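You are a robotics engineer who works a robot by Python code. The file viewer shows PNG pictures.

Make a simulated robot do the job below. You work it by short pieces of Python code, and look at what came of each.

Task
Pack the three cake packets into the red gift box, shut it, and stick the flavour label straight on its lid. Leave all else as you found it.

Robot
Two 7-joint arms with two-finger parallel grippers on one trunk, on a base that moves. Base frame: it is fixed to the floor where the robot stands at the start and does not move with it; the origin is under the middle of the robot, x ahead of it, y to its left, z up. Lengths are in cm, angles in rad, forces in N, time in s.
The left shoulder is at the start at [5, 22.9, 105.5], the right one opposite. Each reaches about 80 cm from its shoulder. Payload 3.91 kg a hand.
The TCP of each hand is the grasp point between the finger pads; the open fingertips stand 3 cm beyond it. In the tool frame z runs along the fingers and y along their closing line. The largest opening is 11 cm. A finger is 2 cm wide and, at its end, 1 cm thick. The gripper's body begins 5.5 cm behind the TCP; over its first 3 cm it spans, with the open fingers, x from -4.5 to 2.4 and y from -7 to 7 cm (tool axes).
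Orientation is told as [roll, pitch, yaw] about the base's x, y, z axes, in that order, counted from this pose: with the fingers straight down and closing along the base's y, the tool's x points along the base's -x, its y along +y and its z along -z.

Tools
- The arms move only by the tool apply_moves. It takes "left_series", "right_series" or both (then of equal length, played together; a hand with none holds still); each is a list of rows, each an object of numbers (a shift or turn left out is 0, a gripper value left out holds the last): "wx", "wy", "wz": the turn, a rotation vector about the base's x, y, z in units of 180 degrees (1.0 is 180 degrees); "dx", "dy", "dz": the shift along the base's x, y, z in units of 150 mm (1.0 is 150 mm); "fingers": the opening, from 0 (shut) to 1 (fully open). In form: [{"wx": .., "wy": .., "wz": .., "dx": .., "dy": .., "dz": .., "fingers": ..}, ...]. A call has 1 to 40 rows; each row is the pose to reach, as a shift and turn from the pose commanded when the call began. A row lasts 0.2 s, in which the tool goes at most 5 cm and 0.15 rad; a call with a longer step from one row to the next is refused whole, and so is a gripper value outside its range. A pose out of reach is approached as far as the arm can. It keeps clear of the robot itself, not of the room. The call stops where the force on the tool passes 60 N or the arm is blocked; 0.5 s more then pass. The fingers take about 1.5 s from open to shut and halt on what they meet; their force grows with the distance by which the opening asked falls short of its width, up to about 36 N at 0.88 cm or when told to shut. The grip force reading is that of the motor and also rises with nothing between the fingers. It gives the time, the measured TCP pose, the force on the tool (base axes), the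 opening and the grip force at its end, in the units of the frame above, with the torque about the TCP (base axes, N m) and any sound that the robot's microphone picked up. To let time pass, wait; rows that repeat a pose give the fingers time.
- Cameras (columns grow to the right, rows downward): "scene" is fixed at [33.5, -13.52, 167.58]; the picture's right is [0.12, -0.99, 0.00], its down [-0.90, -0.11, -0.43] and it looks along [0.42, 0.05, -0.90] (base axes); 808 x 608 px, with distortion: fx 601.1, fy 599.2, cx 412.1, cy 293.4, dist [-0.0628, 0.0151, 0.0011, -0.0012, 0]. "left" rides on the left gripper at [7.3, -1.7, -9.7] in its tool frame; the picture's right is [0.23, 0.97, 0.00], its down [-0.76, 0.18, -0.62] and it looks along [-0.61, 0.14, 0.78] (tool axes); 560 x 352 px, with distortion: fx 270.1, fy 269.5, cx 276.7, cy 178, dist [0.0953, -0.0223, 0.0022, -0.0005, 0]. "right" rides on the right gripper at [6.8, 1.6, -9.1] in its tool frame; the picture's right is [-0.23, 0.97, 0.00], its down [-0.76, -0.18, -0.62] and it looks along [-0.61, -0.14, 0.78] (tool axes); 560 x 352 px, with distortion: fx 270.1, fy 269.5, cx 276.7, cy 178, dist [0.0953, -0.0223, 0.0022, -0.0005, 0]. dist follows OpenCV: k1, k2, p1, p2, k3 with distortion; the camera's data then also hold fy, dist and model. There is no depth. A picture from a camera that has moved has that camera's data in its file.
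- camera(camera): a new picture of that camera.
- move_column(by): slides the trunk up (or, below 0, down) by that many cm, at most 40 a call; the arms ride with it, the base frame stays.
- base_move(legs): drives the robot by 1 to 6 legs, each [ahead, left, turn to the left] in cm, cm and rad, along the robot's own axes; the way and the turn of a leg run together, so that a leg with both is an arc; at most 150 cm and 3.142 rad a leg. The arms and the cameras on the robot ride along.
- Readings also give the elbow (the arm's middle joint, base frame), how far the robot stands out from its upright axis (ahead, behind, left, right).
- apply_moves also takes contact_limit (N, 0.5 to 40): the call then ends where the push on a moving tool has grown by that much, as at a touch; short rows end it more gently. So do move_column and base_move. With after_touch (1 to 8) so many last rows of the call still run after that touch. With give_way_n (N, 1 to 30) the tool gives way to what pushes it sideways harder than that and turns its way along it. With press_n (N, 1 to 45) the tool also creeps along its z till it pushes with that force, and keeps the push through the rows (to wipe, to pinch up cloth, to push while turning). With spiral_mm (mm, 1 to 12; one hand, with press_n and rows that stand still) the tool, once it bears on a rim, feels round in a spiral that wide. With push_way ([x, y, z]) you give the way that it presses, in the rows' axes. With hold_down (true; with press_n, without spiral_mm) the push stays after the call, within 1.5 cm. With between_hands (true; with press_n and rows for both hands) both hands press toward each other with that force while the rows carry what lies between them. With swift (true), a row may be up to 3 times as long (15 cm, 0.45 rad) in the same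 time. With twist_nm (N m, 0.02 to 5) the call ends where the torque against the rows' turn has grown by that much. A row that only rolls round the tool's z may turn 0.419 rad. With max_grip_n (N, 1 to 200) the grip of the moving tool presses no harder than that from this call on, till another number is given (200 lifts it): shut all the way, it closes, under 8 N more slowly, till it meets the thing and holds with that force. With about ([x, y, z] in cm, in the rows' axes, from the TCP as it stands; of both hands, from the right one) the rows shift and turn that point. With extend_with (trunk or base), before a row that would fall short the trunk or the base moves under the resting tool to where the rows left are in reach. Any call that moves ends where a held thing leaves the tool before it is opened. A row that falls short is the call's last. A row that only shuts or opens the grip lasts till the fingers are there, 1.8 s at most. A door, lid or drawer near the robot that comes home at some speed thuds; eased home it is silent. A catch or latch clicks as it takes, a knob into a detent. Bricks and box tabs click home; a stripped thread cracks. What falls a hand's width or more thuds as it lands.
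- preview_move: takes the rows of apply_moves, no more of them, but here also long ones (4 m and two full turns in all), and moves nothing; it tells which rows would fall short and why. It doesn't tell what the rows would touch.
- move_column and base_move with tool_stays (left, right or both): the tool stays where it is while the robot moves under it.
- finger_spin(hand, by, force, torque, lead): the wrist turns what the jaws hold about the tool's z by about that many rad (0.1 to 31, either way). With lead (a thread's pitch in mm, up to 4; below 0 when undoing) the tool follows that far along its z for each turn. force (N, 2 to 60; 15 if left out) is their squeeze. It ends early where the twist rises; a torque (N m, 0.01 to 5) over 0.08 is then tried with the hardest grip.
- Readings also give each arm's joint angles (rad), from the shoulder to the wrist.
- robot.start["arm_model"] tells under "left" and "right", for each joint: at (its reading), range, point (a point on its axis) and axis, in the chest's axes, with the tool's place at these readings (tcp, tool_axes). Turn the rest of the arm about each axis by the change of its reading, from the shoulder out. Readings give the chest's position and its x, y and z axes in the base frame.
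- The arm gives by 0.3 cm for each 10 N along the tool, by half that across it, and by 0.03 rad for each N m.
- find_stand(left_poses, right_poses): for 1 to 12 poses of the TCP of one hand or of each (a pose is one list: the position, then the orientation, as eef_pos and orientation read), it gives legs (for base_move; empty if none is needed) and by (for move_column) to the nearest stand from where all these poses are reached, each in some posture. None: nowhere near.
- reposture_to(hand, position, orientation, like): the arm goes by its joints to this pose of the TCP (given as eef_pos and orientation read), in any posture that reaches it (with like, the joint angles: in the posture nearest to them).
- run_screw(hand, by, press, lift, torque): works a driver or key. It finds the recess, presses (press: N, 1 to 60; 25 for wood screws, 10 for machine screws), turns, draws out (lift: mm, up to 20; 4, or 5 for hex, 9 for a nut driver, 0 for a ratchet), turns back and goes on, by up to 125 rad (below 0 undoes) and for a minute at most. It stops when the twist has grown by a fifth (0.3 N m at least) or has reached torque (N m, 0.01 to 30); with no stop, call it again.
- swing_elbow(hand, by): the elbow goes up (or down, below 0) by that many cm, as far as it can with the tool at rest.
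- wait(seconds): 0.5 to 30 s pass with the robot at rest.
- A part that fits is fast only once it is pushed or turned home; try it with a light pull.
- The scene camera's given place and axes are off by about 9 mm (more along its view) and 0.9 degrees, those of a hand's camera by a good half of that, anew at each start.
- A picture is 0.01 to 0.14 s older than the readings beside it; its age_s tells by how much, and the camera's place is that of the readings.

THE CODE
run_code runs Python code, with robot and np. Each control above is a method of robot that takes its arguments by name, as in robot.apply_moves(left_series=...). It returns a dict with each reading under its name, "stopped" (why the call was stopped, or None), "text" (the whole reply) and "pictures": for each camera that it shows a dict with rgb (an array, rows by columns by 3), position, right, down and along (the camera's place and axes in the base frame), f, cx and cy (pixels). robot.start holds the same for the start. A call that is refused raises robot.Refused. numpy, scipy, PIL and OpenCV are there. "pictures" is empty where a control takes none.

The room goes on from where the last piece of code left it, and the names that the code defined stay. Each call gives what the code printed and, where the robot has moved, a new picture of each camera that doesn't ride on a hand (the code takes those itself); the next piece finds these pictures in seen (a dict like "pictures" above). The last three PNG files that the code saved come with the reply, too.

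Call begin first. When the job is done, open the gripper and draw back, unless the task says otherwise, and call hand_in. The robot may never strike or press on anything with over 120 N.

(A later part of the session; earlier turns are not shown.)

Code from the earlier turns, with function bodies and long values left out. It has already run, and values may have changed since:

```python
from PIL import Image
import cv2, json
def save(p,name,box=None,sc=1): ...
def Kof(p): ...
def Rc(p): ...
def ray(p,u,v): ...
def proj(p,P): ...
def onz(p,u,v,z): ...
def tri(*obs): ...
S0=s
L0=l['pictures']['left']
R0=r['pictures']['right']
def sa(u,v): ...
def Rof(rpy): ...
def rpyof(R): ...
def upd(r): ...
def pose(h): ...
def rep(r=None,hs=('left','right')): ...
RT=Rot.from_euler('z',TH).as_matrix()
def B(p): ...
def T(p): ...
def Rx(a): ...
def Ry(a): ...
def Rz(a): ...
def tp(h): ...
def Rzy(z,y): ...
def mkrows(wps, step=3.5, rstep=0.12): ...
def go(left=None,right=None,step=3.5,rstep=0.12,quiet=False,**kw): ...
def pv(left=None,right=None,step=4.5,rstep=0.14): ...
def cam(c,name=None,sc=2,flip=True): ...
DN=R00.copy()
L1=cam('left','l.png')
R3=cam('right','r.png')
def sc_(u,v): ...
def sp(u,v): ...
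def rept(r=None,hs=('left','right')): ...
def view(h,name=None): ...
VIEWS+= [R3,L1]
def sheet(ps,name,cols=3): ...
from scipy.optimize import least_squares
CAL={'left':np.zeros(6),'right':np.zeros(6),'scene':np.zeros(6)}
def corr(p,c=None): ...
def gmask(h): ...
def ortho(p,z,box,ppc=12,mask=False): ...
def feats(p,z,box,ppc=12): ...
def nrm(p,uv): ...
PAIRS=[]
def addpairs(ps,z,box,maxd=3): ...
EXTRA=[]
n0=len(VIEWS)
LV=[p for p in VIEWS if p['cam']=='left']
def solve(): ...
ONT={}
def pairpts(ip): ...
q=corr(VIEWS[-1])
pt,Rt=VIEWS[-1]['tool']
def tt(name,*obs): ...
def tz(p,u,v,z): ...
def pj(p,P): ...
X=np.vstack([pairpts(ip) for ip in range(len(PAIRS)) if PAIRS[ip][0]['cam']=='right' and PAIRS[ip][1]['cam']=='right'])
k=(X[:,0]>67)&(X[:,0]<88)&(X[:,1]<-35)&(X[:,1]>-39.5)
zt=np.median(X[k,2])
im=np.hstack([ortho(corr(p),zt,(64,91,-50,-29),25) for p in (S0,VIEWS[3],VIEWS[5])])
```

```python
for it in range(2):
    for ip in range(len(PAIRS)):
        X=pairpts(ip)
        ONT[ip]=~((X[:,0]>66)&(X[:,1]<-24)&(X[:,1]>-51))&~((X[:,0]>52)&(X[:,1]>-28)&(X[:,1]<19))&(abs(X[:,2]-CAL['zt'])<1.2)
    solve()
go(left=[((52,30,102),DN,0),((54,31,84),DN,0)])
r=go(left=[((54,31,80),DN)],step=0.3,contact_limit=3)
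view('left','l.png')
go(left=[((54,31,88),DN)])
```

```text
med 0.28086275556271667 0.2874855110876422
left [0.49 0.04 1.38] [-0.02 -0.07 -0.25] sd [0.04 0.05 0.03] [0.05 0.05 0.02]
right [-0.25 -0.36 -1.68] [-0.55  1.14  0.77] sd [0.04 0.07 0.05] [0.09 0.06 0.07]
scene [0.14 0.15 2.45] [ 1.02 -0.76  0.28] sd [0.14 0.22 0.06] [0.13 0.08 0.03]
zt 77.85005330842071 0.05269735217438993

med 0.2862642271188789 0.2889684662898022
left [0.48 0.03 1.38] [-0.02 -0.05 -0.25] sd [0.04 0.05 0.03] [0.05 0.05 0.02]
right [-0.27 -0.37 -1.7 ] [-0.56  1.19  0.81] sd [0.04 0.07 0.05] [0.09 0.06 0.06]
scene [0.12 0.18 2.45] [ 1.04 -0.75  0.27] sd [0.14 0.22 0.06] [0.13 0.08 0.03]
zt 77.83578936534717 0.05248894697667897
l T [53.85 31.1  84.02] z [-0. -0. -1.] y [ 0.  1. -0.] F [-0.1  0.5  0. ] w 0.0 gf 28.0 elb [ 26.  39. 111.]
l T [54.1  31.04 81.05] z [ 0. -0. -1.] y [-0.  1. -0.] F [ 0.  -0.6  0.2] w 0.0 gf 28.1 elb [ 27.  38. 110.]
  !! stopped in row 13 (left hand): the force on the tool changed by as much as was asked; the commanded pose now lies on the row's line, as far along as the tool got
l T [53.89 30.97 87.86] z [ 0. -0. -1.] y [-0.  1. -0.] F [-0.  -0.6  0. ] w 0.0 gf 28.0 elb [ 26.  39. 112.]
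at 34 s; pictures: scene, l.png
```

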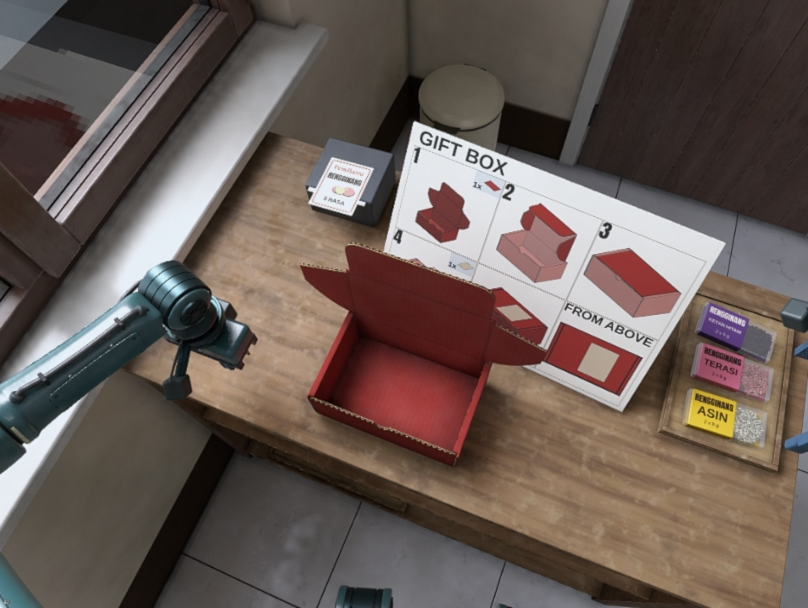

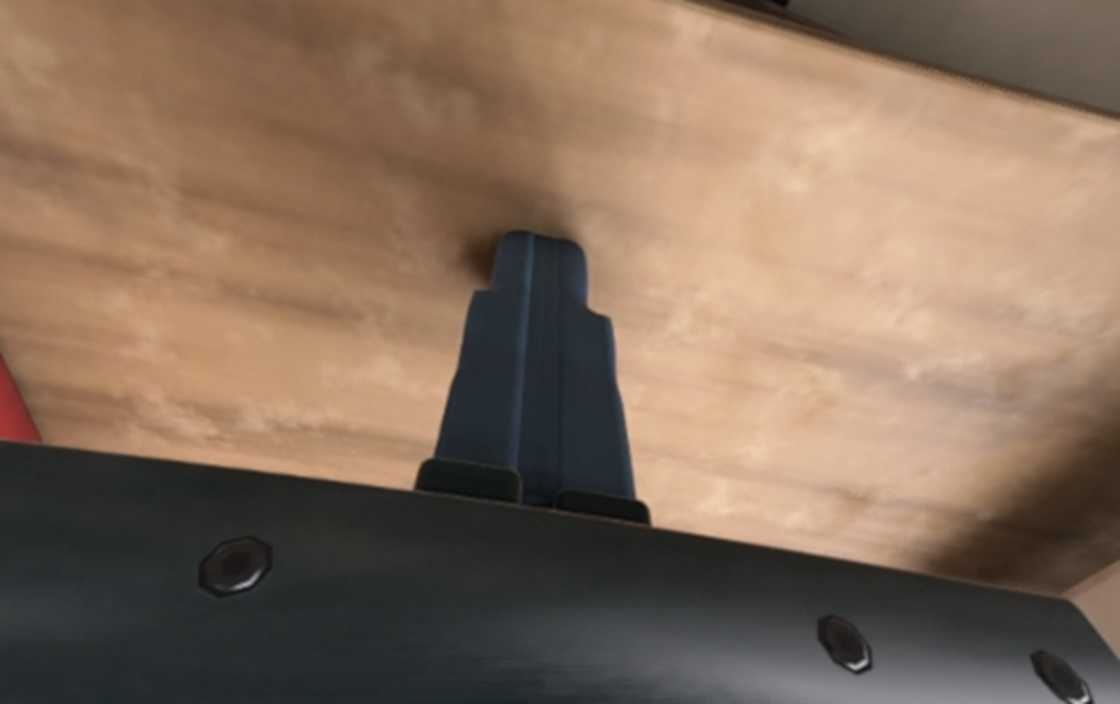

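```python
EXTRA.append(lambda C,zt:[(zt-78.0)/0.02])
solve()
LT=VIEWS[-1]
# finger profile from the closed-finger picture
q=corr(LT);pt,Rt=LT['tool']
for uv in [(500,240),(583,250),(491,290),(588,308),(474,291),(612,319),(455,380),(618,385),(435,458),(636,498),(420,465),(650,505)]:
    o,d=ray(q,uv[0]/2,uv[1]/2);o=Rt.T@(o-pt);d=Rt.T@d;print((o+d*(1-o[0])/d[0])[1:],end=' ')
print()
go(left=[((46,33,98),DN,6)],quiet=True)
go(right=[((72.8,-37.5,88),Rz(-87.5)@DN,6.3)],max_grip_n=4)
p=view('right','r.png')
tt('rim NR',(VIEWS[7],528/2,297/2),(S0,*sp(692,978)),(R3,416/2,92/2))
ims=[ortho(corr(p),80.4,(64,91,-50,-29),25) for p in (S0,VIEWS[3],VIEWS[7],p)]
Image.fromarray(np.hstack(ims)).save('c.png')
```

```text
med 0.2889684662898022 0.29220682611459725
left [0.48 0.07 1.33] [-0.07 -0.06 -0.23] sd [0.04 0.05 0.03] [0.05 0.05 0.02]
right [-0.29 -0.34 -1.77] [-0.61  1.21  0.84] sd [0.04 0.07 0.04] [0.09 0.06 0.06]
scene [0.1  0.16 2.37] [ 1.06 -0.74  0.28] sd [0.14 0.22 0.05] [0.13 0.08 0.03]
zt 77.95972834769991 0.04155565657915973
[-1.13  2.24] [0.78 2.63] [-1.14  0.15] [0.78 0.21] [-1.44 -0.  ] [ 1.26 -0.01] [-1.43 -2.53] [ 1.2  -1.95] [-1.46 -4.05] [ 1.23 -4.2 ] [-1.62 -4.2 ] [ 1.41 -4.27] 
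r T [ 72.74 -37.51  88.08] z [-0. -0. -1.] y [ 1.    0.04 -0.  ] F [-0.3 -0.5  0.7] w 9.19 gf 0.1 elb [ 50. -56. 114.]
rim NR [ 68.39 -46.58  79.78] [0.02, 0.31, 0.32]
at 38 s; pictures: scene, r.png
```

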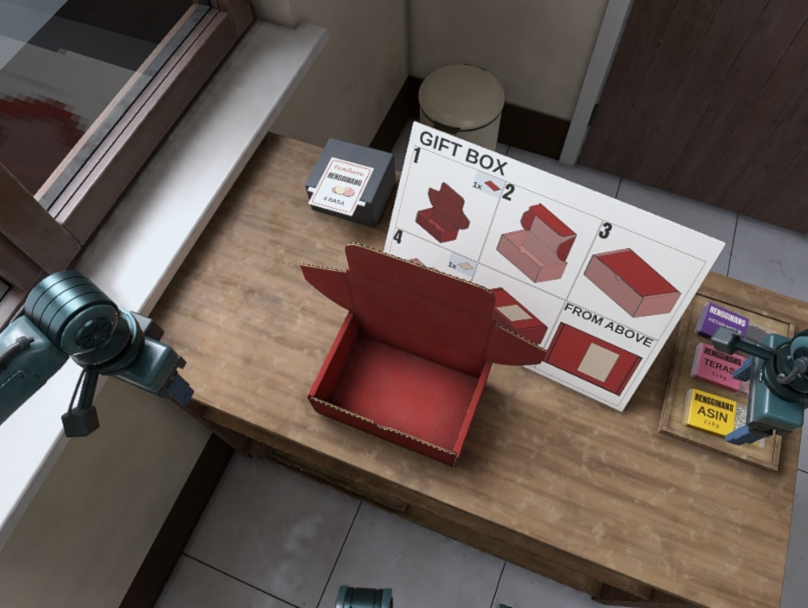

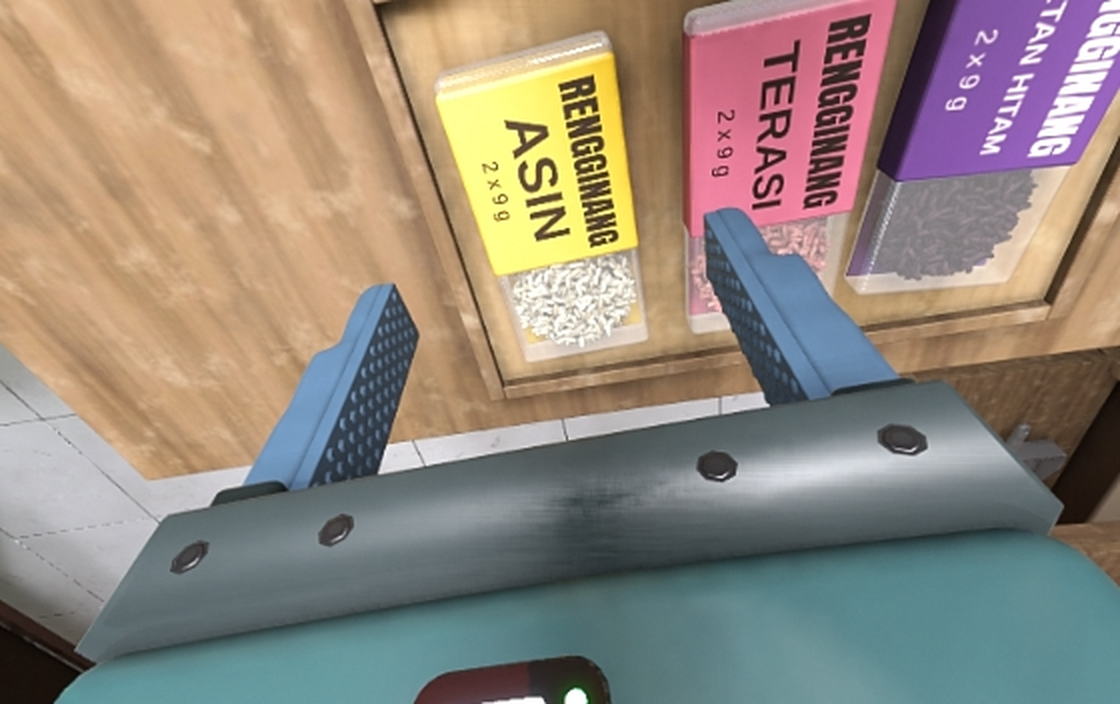

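```python
r=go(right=[(None,None,6.3)])
p=view('right')
def grid(im,box,ppc,st=1):
    im=im.copy();u0,u1,v0,v1=box
    for u in range(int(np.ceil(u0)),int(u1)+1,st):
        y=int(round((u1-u)*ppc));cv2.line(im,(0,y),(8,y),(0,255,255),1)
        if u%2==0: cv2.putText(im,str(u),(10,y+4),0,0.4,(0,255,255),1)
    for v in range(int(np.ceil(v0)),int(v1)+1,st):
        x=int(round((v1-v)*ppc));cv2.line(im,(x,0),(x,8),(0,255,255),1)
        if v%2==0: cv2.putText(im,str(v),(x-10,20),0,0.4,(0,255,255),1)
    return im
def rect(im,box,ppc,c,a,du,dv,col=(0,255,0)):
    pts=[np.array(c[:2])+Rz(a)[:2,:2]@[sx*du/2,sy*dv/2] for sx,sy in((1,1),(1,-1),(-1,-1),(-1,1))]
    cv2.polylines(im,[np.array([[(box[3]-q[1])*ppc,(box[1]-q[0])*ppc] for q in pts]).round().astype(np.int32)],True,col,1)
bx=(66,92,-47,-30);ims=[]
for q in (VIEWS[3],VIEWS[7],p):
    im=grid(ortho(corr(q),80.5,bx,30),bx,30)
    rect(im,bx,30,(72.8,-38.5),2.5,5.5,10.9);rect(im,bx,30,(80.3,-38.6),-0.7,5.5,10.9);rect(im,bx,30,(87.1,-38.3),-6.2,5.5,10.9);ims.append(im)
Image.fromarray(np.hstack(ims)).save('c.png')
tt('Y corner',(p,495/2,275/2),(VIEWS[7],532/2,166/2),(R3,539/2,104/2))
tt('Y corner',(p,638/2,247/2),(VIEWS[7],655/2,132/2),(R3,558/2,182/2))
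```

```text
r T [ 72.7  -37.64  88.12] z [-0. -0. -1.] y [ 1.    0.04 -0.  ] F [0.2 0.  0.5] w 6.22 gf 0.0 elb [ 50. -56. 114.]
Y corner [ 70.34 -39.45  80.44] [0.05, 0.19, 0.15]
Y corner [ 75.78 -39.34  80.57] [0.1, 0.11, 0.03]
at 39 s; pictures: scene, c.png
```

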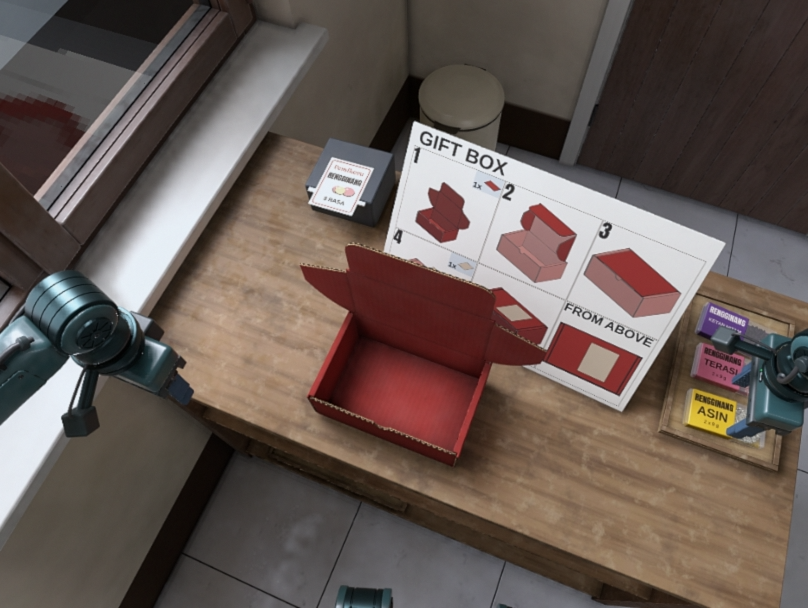

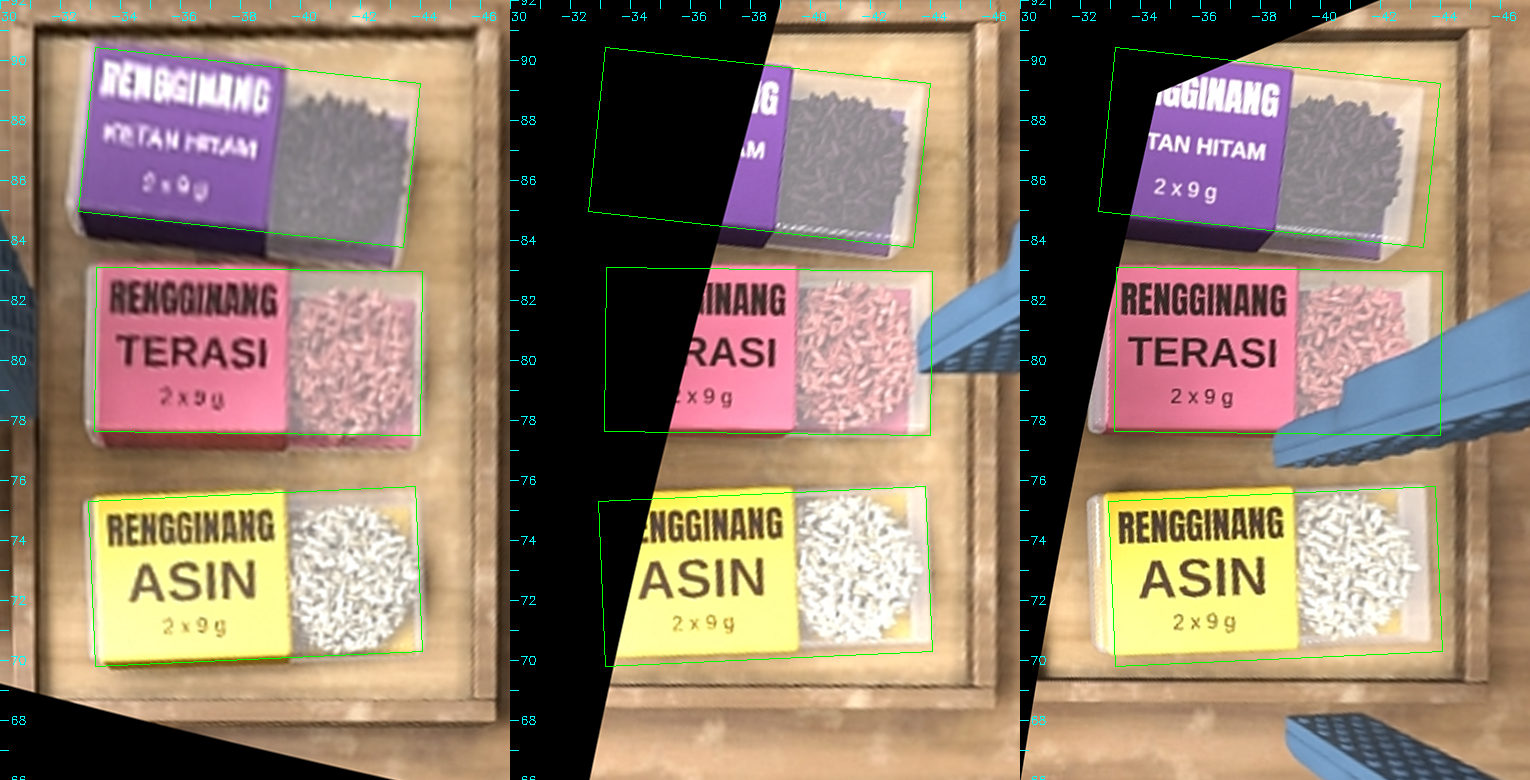

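```python
def goto(h,p,R=None,f=None,n=2,**kw):
    # move, then trim the residual
    r=go(**{h:[(p,R,f)]},quiet=True,**kw)
    if not r.get('stopped'):
        for i in range(n):
            if np.linalg.norm(tp(h)[0]-np.array(p))>0.12: r=go(**{h:[(p,R)]},quiet=True)
    rept(r,[h]); return r
RY=Rz(-87.5)@DN
goto('right',(73.0,-37.2,85),RY)
goto('right',(73.0,-37.2,83.0),RY,step=0.5,contact_limit=3)
go(right=[(None,None,0)],max_grip_n=4)
view('right','r.png');
```

```text
r T [ 73.1  -37.21  84.8 ] z [-0.   -0.01 -1.  ] y [ 1.    0.04 -0.  ] F [-0.6  0.5  0.1] w 6.29 gf 0.0 elb [ 51. -55. 113.]
r T [ 72.95 -37.19  83.04] z [ 0. -0. -1.] y [1.   0.03 0.  ] F [-0.6 -0.7  0.5] w 6.29 gf 0.0 elb [ 51. -55. 113.]
r T [ 72.97 -37.17  83.04] z [ 0. -0. -1.] y [1.   0.03 0.  ] F [ 0.   0.3 -1. ] w 5.55 gf 4.0 elb [ 51. -55. 113.]
at 44 s; pictures: scene, r.png
```

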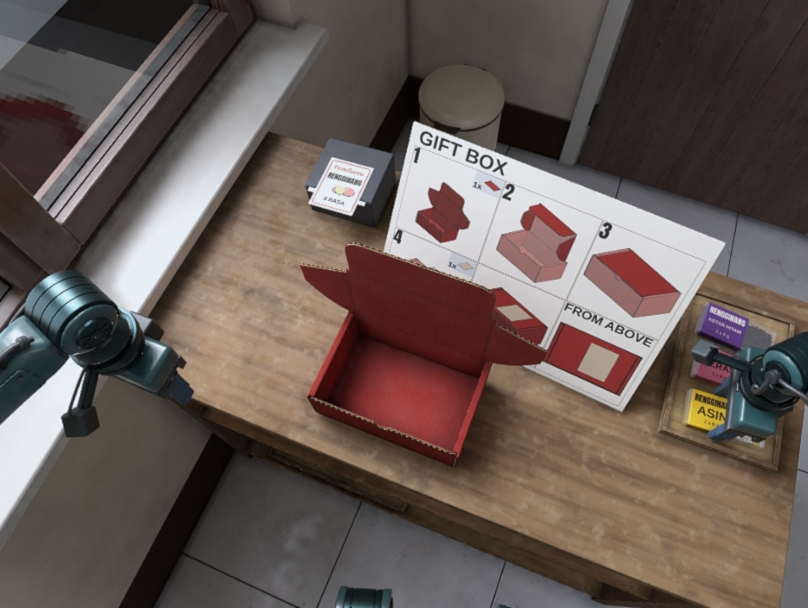

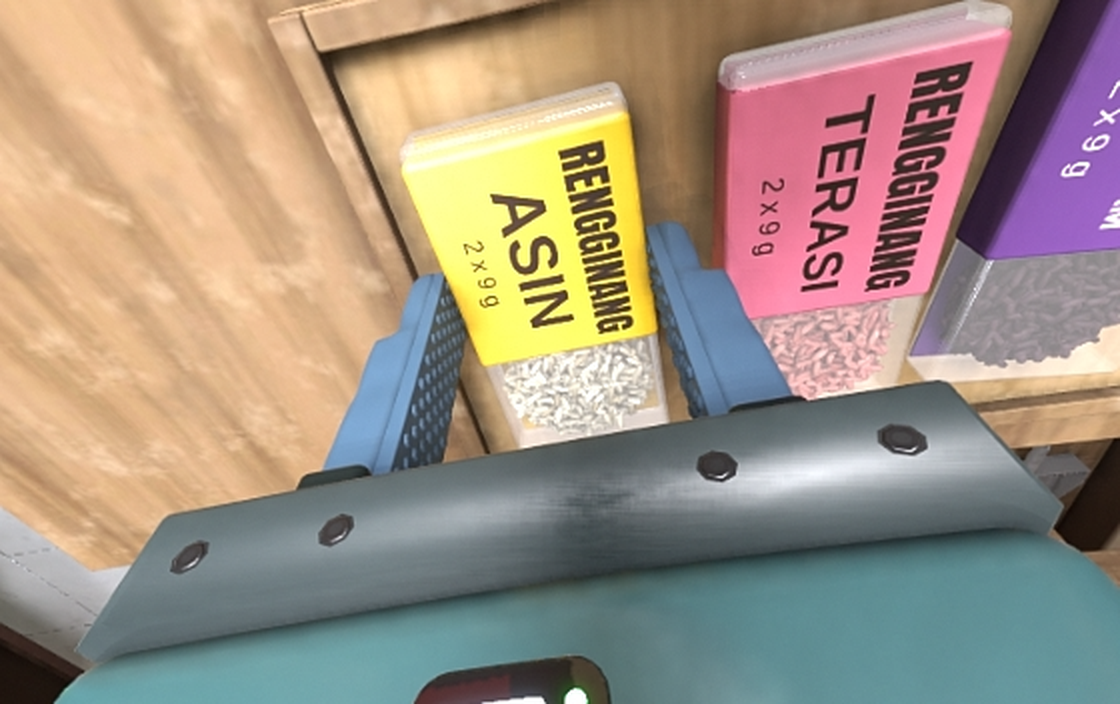

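```python
go(right=[((73.4,-37.2,83.1),RY)],step=0.3)
go(right=[(None,None,6.15)])
r=goto('right',(73.4,-37.2,82.1),RY,step=0.3,contact_limit=3)
go(right=[(None,None,0)],max_grip_n=5)
go(right=[((73.4,-37.2,86),RY)],step=1.5)
view('right','r.png');
```

```text
r T [ 73.38 -37.23  83.05] z [-0.  0. -1.] y [ 1.    0.04 -0.  ] F [ 0.2 -0.   0.7] w 5.56 gf 4.1 elb [ 51. -55. 112.]
r T [ 73.39 -37.22  83.05] z [-0.  0. -1.] y [ 1.    0.04 -0.  ] F [-0.7 -0.3 -0.2] w 6.19 gf 0.1 elb [ 51. -55. 112.]
r T [ 73.39 -37.28  82.08] z [ 0.    0.01 -1.  ] y [1.   0.04 0.  ] F [ 0.7  0.1 -0.4] w 6.19 gf 0.1 elb [ 51. -55. 112.]
r T [ 73.28 -37.2   82.18] z [ 0.    0.01 -1.  ] y [1.   0.04 0.  ] F [ 0.3 -0.  -0.1] w 5.57 gf 3.5 elb [ 51. -55. 112.]
r T [ 73.4  -37.28  85.75] z [-0. -0. -1.] y [ 1.    0.04 -0.  ] F [-0.4  0.3  0.2] w 5.57 gf 4.1 elb [ 51. -55. 113.]
at 49 s; pictures: scene, r.png
```

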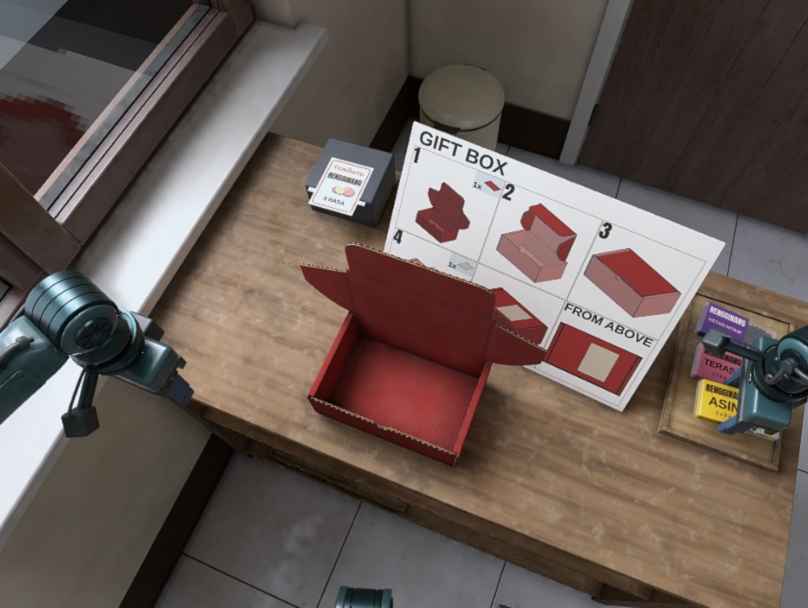

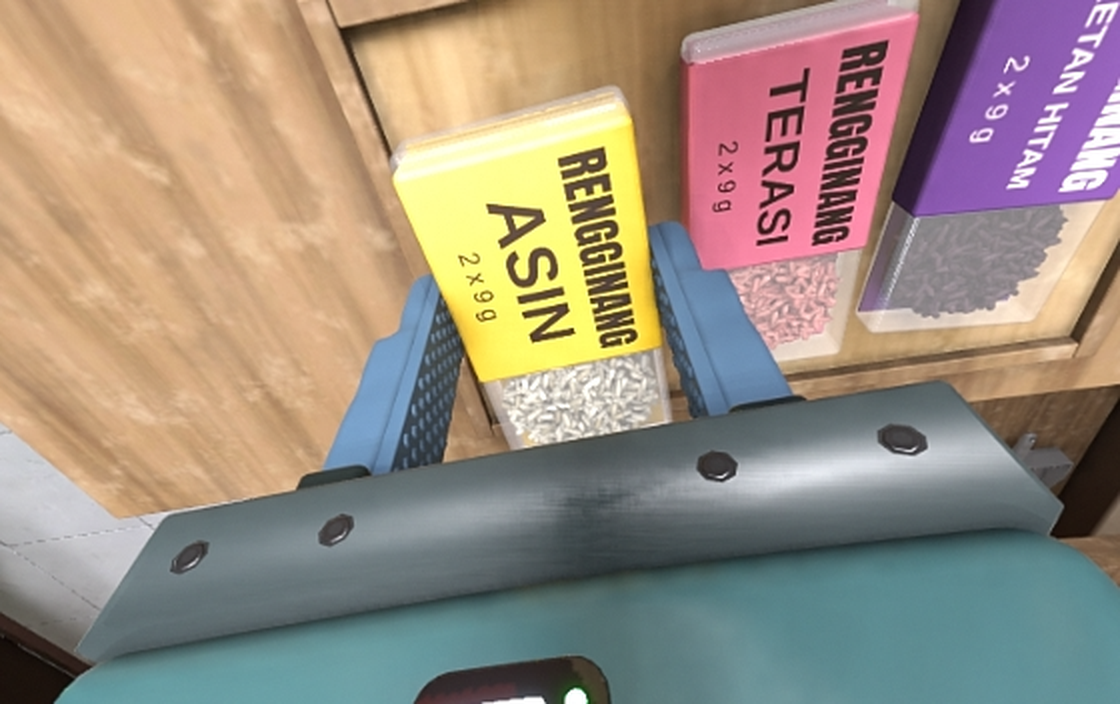

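```python
wp=[((70,-38,94),RY),((56,-32,94),Rz(-45)@DN),((56,-15,94),DN),((57.5,11.5,93),DN)]
pv(right=wp)
go(right=wp)
p=view('right','r.png')
bx=(50,70,-7,21)
ims=[]
for q in (S0,VIEWS[n0+4],p):
    im=grid(ortho(corr(q),86.1,bx,19),bx,19);rect(im,bx,19,(59.9,7.2),0,13.8,21.35);rect(im,bx,19,(59.9,7.2),0,13.1,19.6);ims.append(im)
Image.fromarray(np.hstack(ims)).save('c.png')
```

```text
every row is in reach
r T [57.63 11.58 93.22] z [ 0. -0. -1.] y [0. 1. 0.] F [ 0.2  0.4 -1.1] w 5.57 gf 3.6 elb [ 53. -18. 115.]
at 55 s; pictures: scene, r.png, c.png
```

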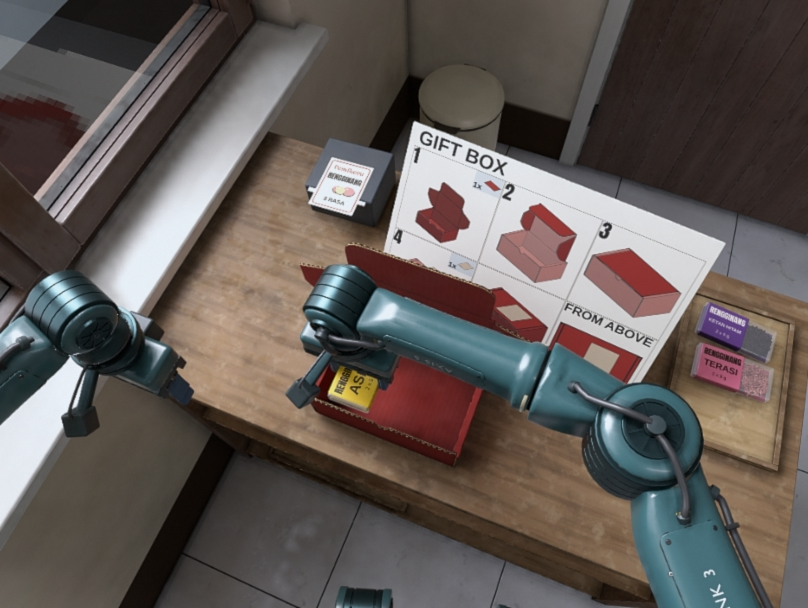

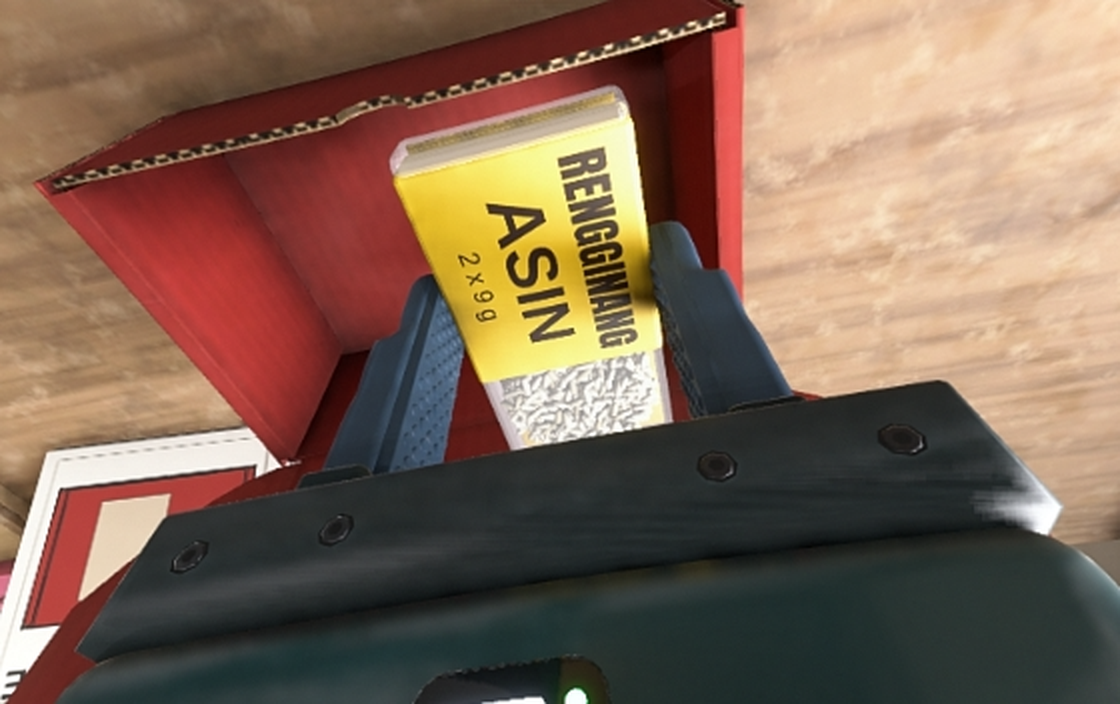

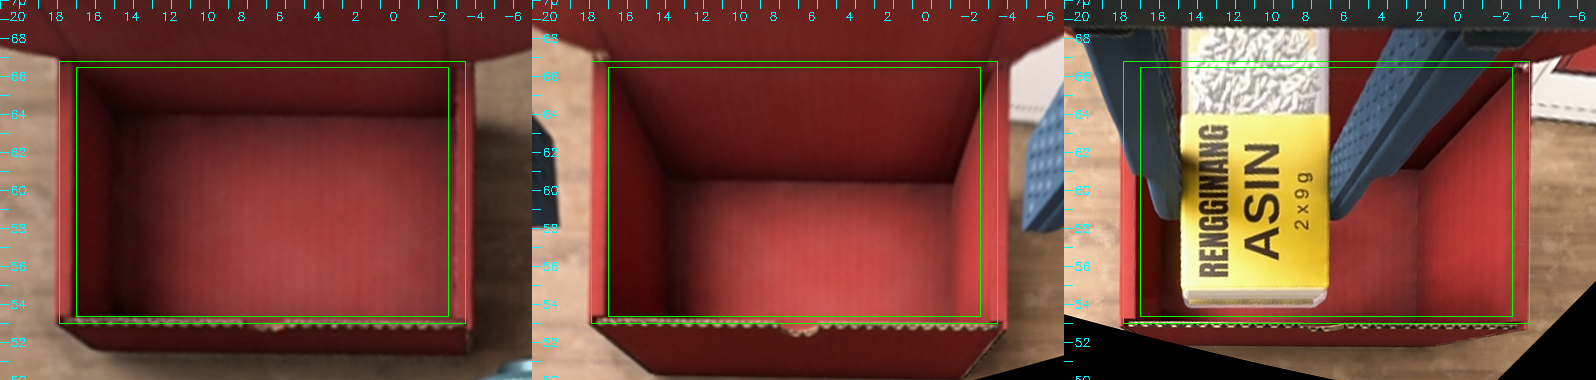

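```python
goto('right',(59.3,12.2,91),DN)
r=go(right=[((59.4,12.25,83),DN)],step=1.0,contact_limit=3)
if not r['stopped']:
    r=go(right=[((59.4,12.25,81.6),DN)],step=0.2,contact_limit=2)
view('right','r.png');
```

```text
r T [59.28 12.18 91.05] z [ 0. -0. -1.] y [-0.01  1.   -0.  ] F [-0.6 -0.1 -0.1] w 5.57 gf 3.5 elb [ 53. -17. 113.]
r T [59.36 12.38 82.84] z [ 0. -0. -1.] y [-0.01  1.   -0.  ] F [ 0.8 -0.5 -0.6] w 5.57 gf 3.6 elb [ 51. -16. 109.]
r T [59.31 12.01 81.75] z [-0.01 -0.   -1.  ] y [ 0.  1. -0.] F [-0.3  0.1  0.8] w 5.57 gf 3.7 elb [ 50. -15. 108.]
at 62 s; pictures: scene, r.png
```

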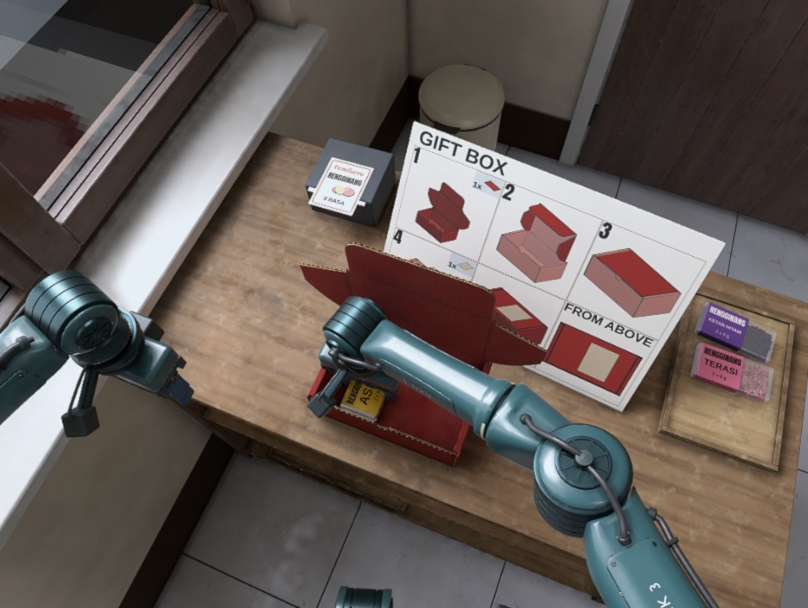

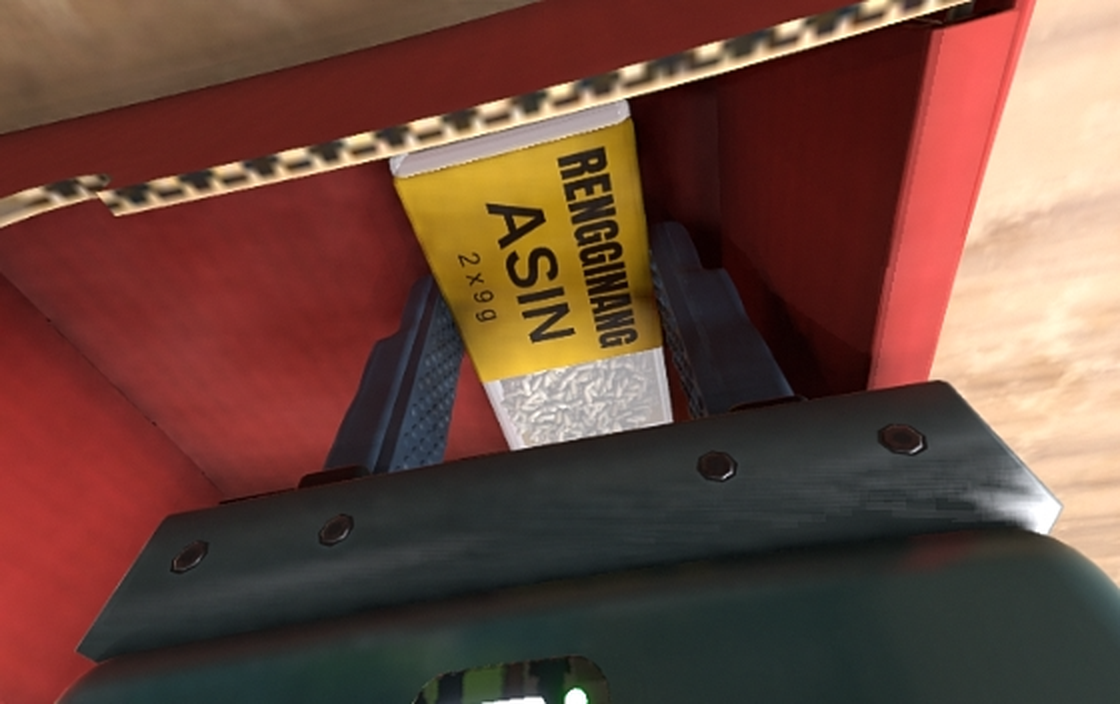

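```python
r=go(right=[((59.4,12.4,81.75),DN),((59.4,12.4,81.55),DN)],step=0.15,contact_limit=2)
go(right=[(None,None,6.1)])
p0=tp('right')[0]
go(right=[(p0+[0,-0.1,3],DN),((58,11.8,93),DN)],step=2)
p=view('right','r.png')
```

```text
r T [59.41 12.4  81.61] z [ 0.    0.01 -1.  ] y [0.   1.   0.01] F [0.5 0.8 0.3] w 5.57 gf 3.8 elb [ 50. -15. 108.]
r T [59.41 12.4  81.6 ] z [ 0.    0.01 -1.  ] y [0.   1.   0.01] F [-0.2 -0.  -0.5] w 6.11 gf 0.1 elb [ 50. -15. 108.]
r T [57.87 11.76 92.98] z [ 0. -0. -1.] y [0. 1. 0.] F [ 0.   0.4 -0.3] w 6.11 gf 0.1 elb [ 53. -18. 115.]
at 65 s; pictures: scene, r.png
```

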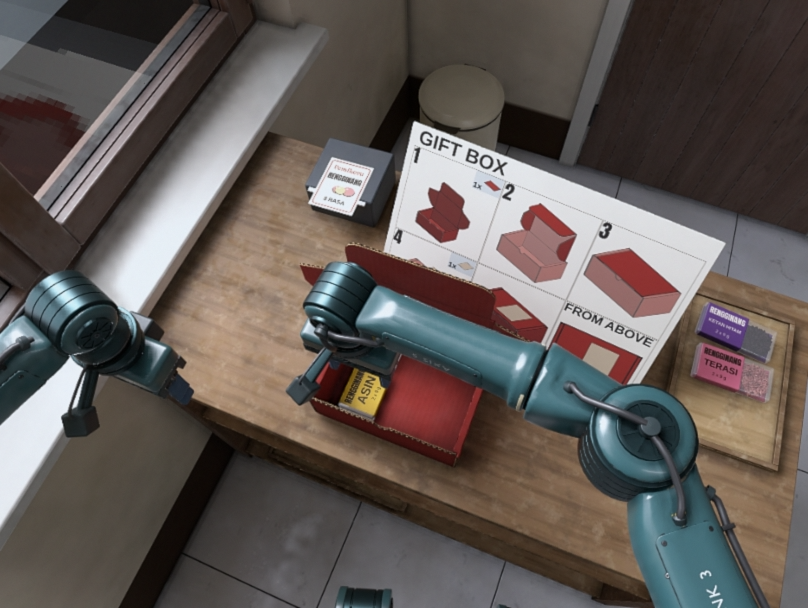

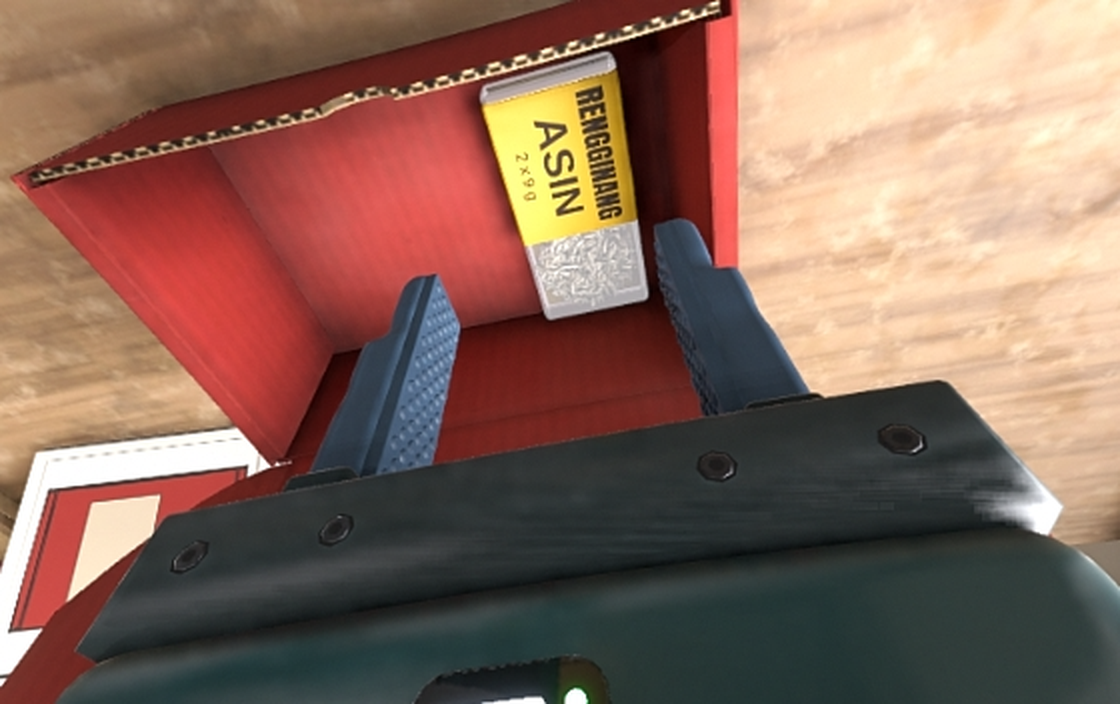

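```python
RP=Rz(-91)@DN
go(right=[((56,-15,94),DN),((56,-32,94),Rz(-45)@DN),((70,-38,93),RP),((80.25,-37.0,88),RP)])
goto('right',(80.25,-37.0,85),RP)
p=view('right','r.png')
bx=(72,93,-47,-30)
im=grid(ortho(corr(p),80.5,bx,40),bx,40)
for sg in(1,-1): rect(im,bx,40,(80.25+sg*3.55,-37.0),-1,0.96,2)
Image.fromarray(im).save('c.png')
```

```text
r T [ 80.3  -36.8   87.88] z [ 0.    0.01 -1.  ] y [ 1.   -0.01  0.  ] F [-0.2  0.4 -0.6] w 6.11 gf 0.1 elb [ 54. -50. 113.]
r T [ 80.03 -36.97  84.92] z [ 0. -0. -1.] y [ 1.   -0.02  0.  ] F [-0.2  0.7 -0.2] w 6.11 gf 0.0 elb [ 54. -50. 112.]
at 73 s; pictures: scene, r.png, c.png
```

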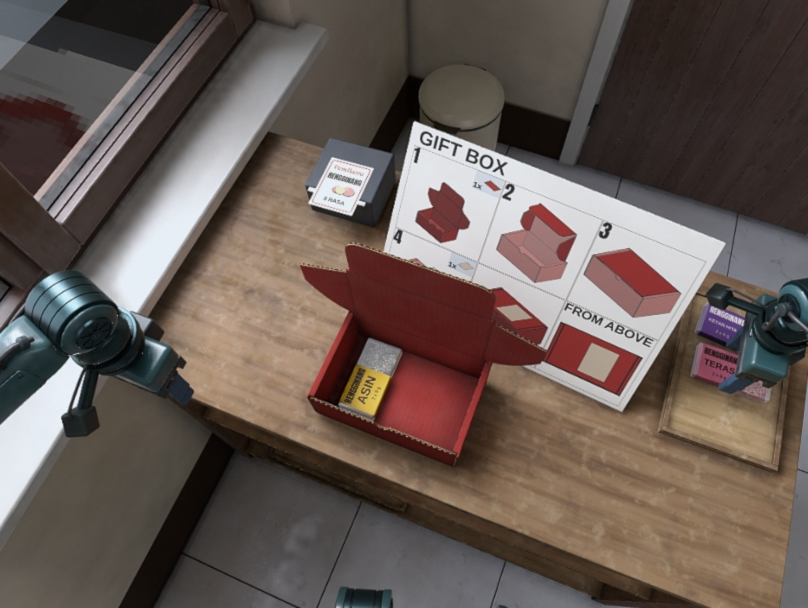

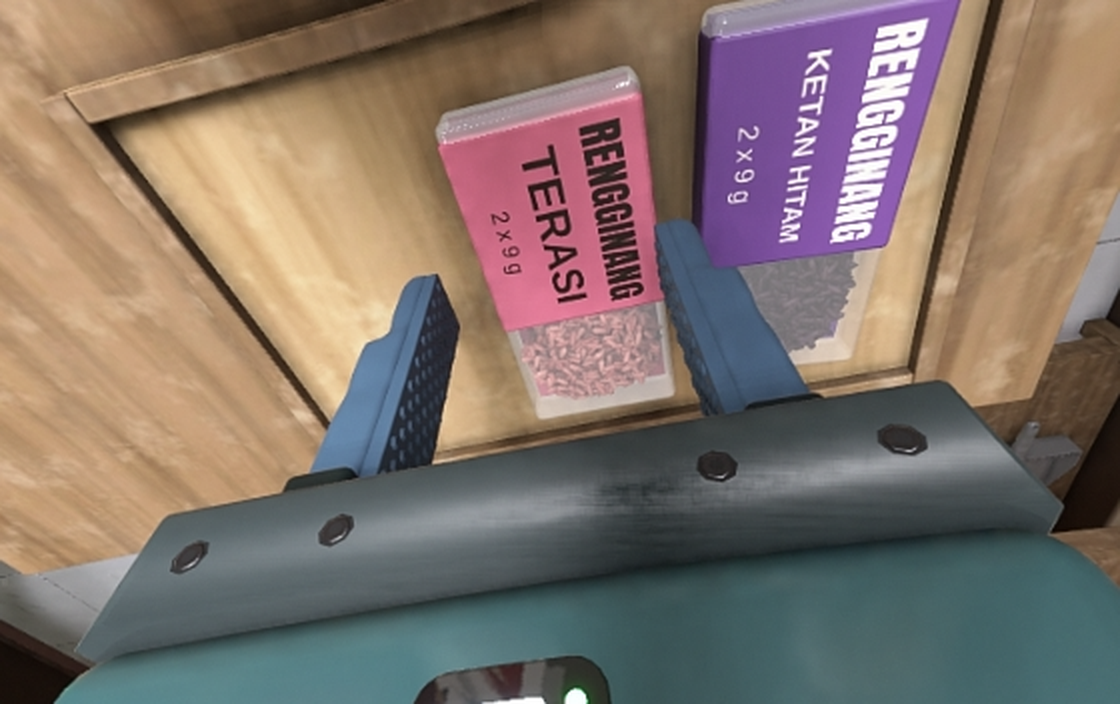

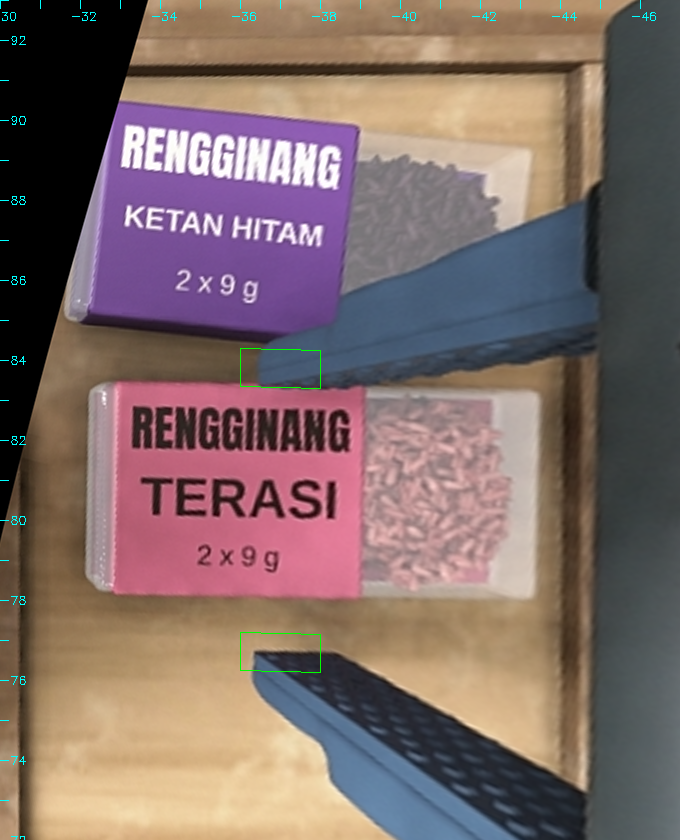

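```python
goto('right',(80.6,-36.9,84.2),RP)
r=go(right=[((80.6,-36.9,82.1),RP)],step=0.3,contact_limit=2.5)
view('right','a.png')
if not r['stopped']:
    go(right=[(None,None,0)],max_grip_n=5)
    go(right=[((80.5,-36.9,86),RP)],step=1.5)
    view('right','r.png');
```

```text
r T [ 80.57 -36.8   84.19] z [ 0. -0. -1.] y [ 1.   -0.02  0.  ] F [-0.2 -0.1  0.2] w 6.11 gf 0.0 elb [ 54. -50. 111.]
r T [ 80.62 -37.    82.04] z [ 0. -0. -1.] y [ 1.   -0.02  0.  ] F [-0.5  0.6  0.4] w 6.11 gf 0.0 elb [ 55. -49. 110.]
r T [ 80.6  -36.99  82.05] z [ 0. -0. -1.] y [ 1.   -0.02  0.  ] F [-0.2  0.5  1.4] w 5.57 gf 6.3 elb [ 55. -49. 110.]
r T [ 80.55 -36.82  85.98] z [ 0. -0. -1.] y [ 1.   -0.02  0.  ] F [-1.2  0.2 -1. ] w 5.56 gf 6.8 elb [ 55. -50. 112.]
at 78 s; pictures: scene, a.png, r.png
```

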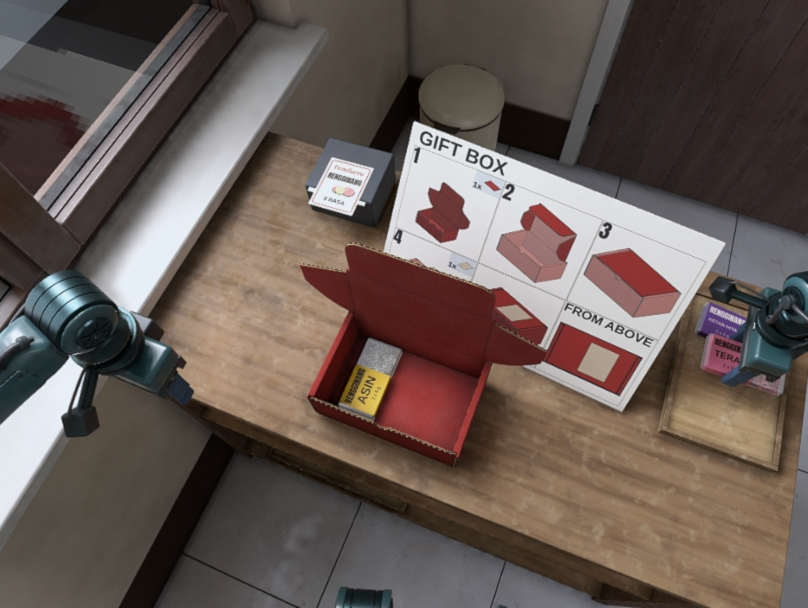

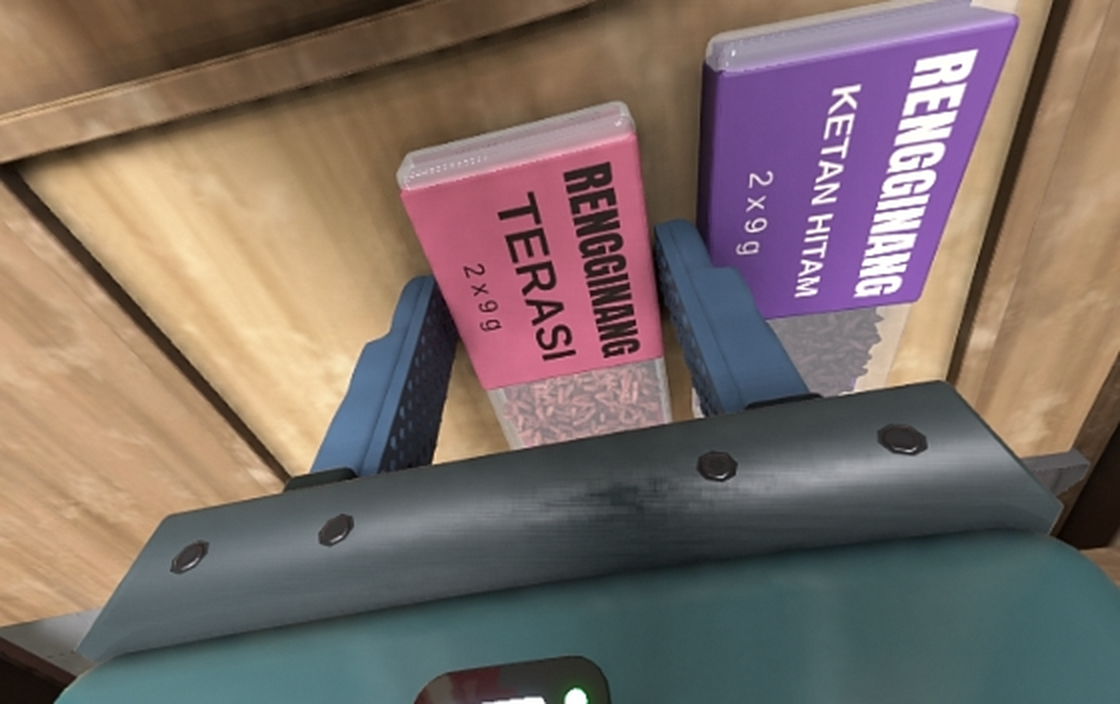

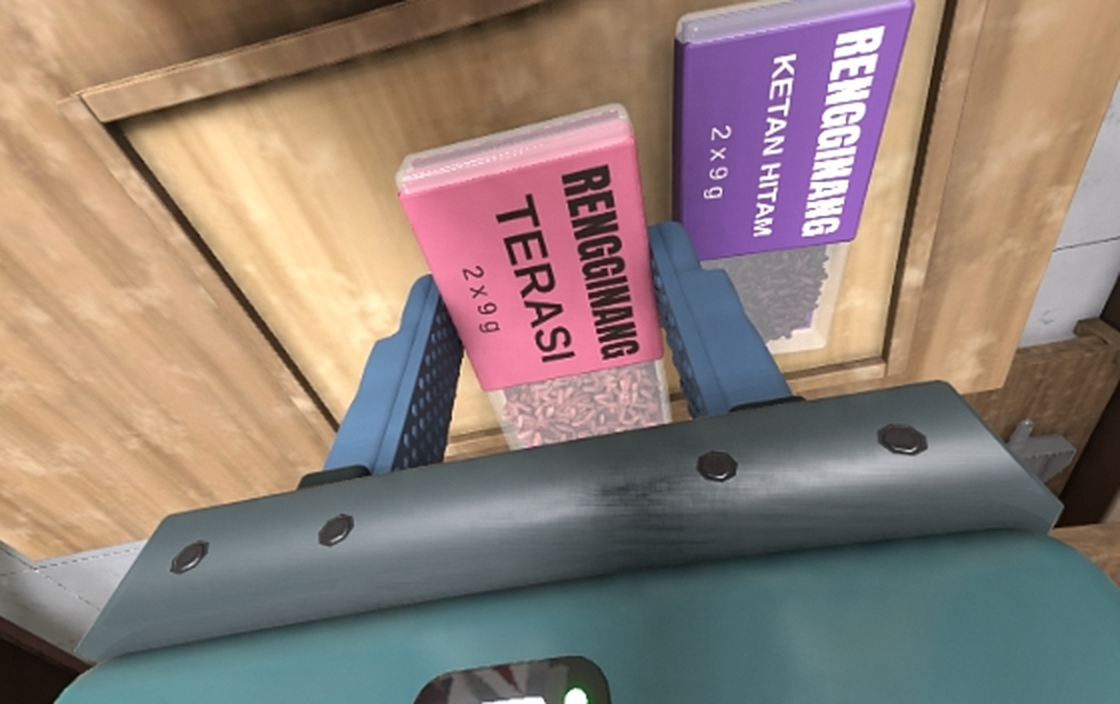

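```python
go(right=[((76,-38,94),RP),((56,-32,94),Rz(-45)@DN),((56,-15,94),DN),((58.5,1.9,93),DN)])
goto('right',(59.2,1.9,91),DN)
p=view('right')
print('inner right wall',tz(p,*pj(p,(60,-3.0,86.1))[0],86.1))
r=go(right=[((59.2,1.8,83),DN)],step=1.0,contact_limit=3)
if not r['stopped']:
    r=goto('right',(59.2,1.7,81.7),DN,step=0.2,contact_limit=2)
view('right','r.png');
```

```text
r T [58.25  1.77 92.91] z [-0. -0. -1.] y [ 0.  1. -0.] F [-0.4 -0.3 -1. ] w 5.56 gf 6.1 elb [ 57. -28. 114.]
r T [59.3   1.97 91.01] z [ 0. -0. -1.] y [-0.  1. -0.] F [-0.8 -0.1 -0.6] w 5.56 gf 6.4 elb [ 58. -28. 113.]
inner right wall [60.  -3.  86.1]
r T [59.24  1.88 83.1 ] z [ 0. -0. -1.] y [-0.  1. -0.] F [-0.3 -0.9  0.1] w 5.56 gf 6.3 elb [ 57. -28. 109.]
r T [59.23  1.6  81.71] z [-0. -0. -1.] y [ 0.  1. -0.] F [-0.5 -0.2 -0.4] w 5.56 gf 5.9 elb [ 57. -27. 109.]
at 90 s; pictures: scene, r.png
```

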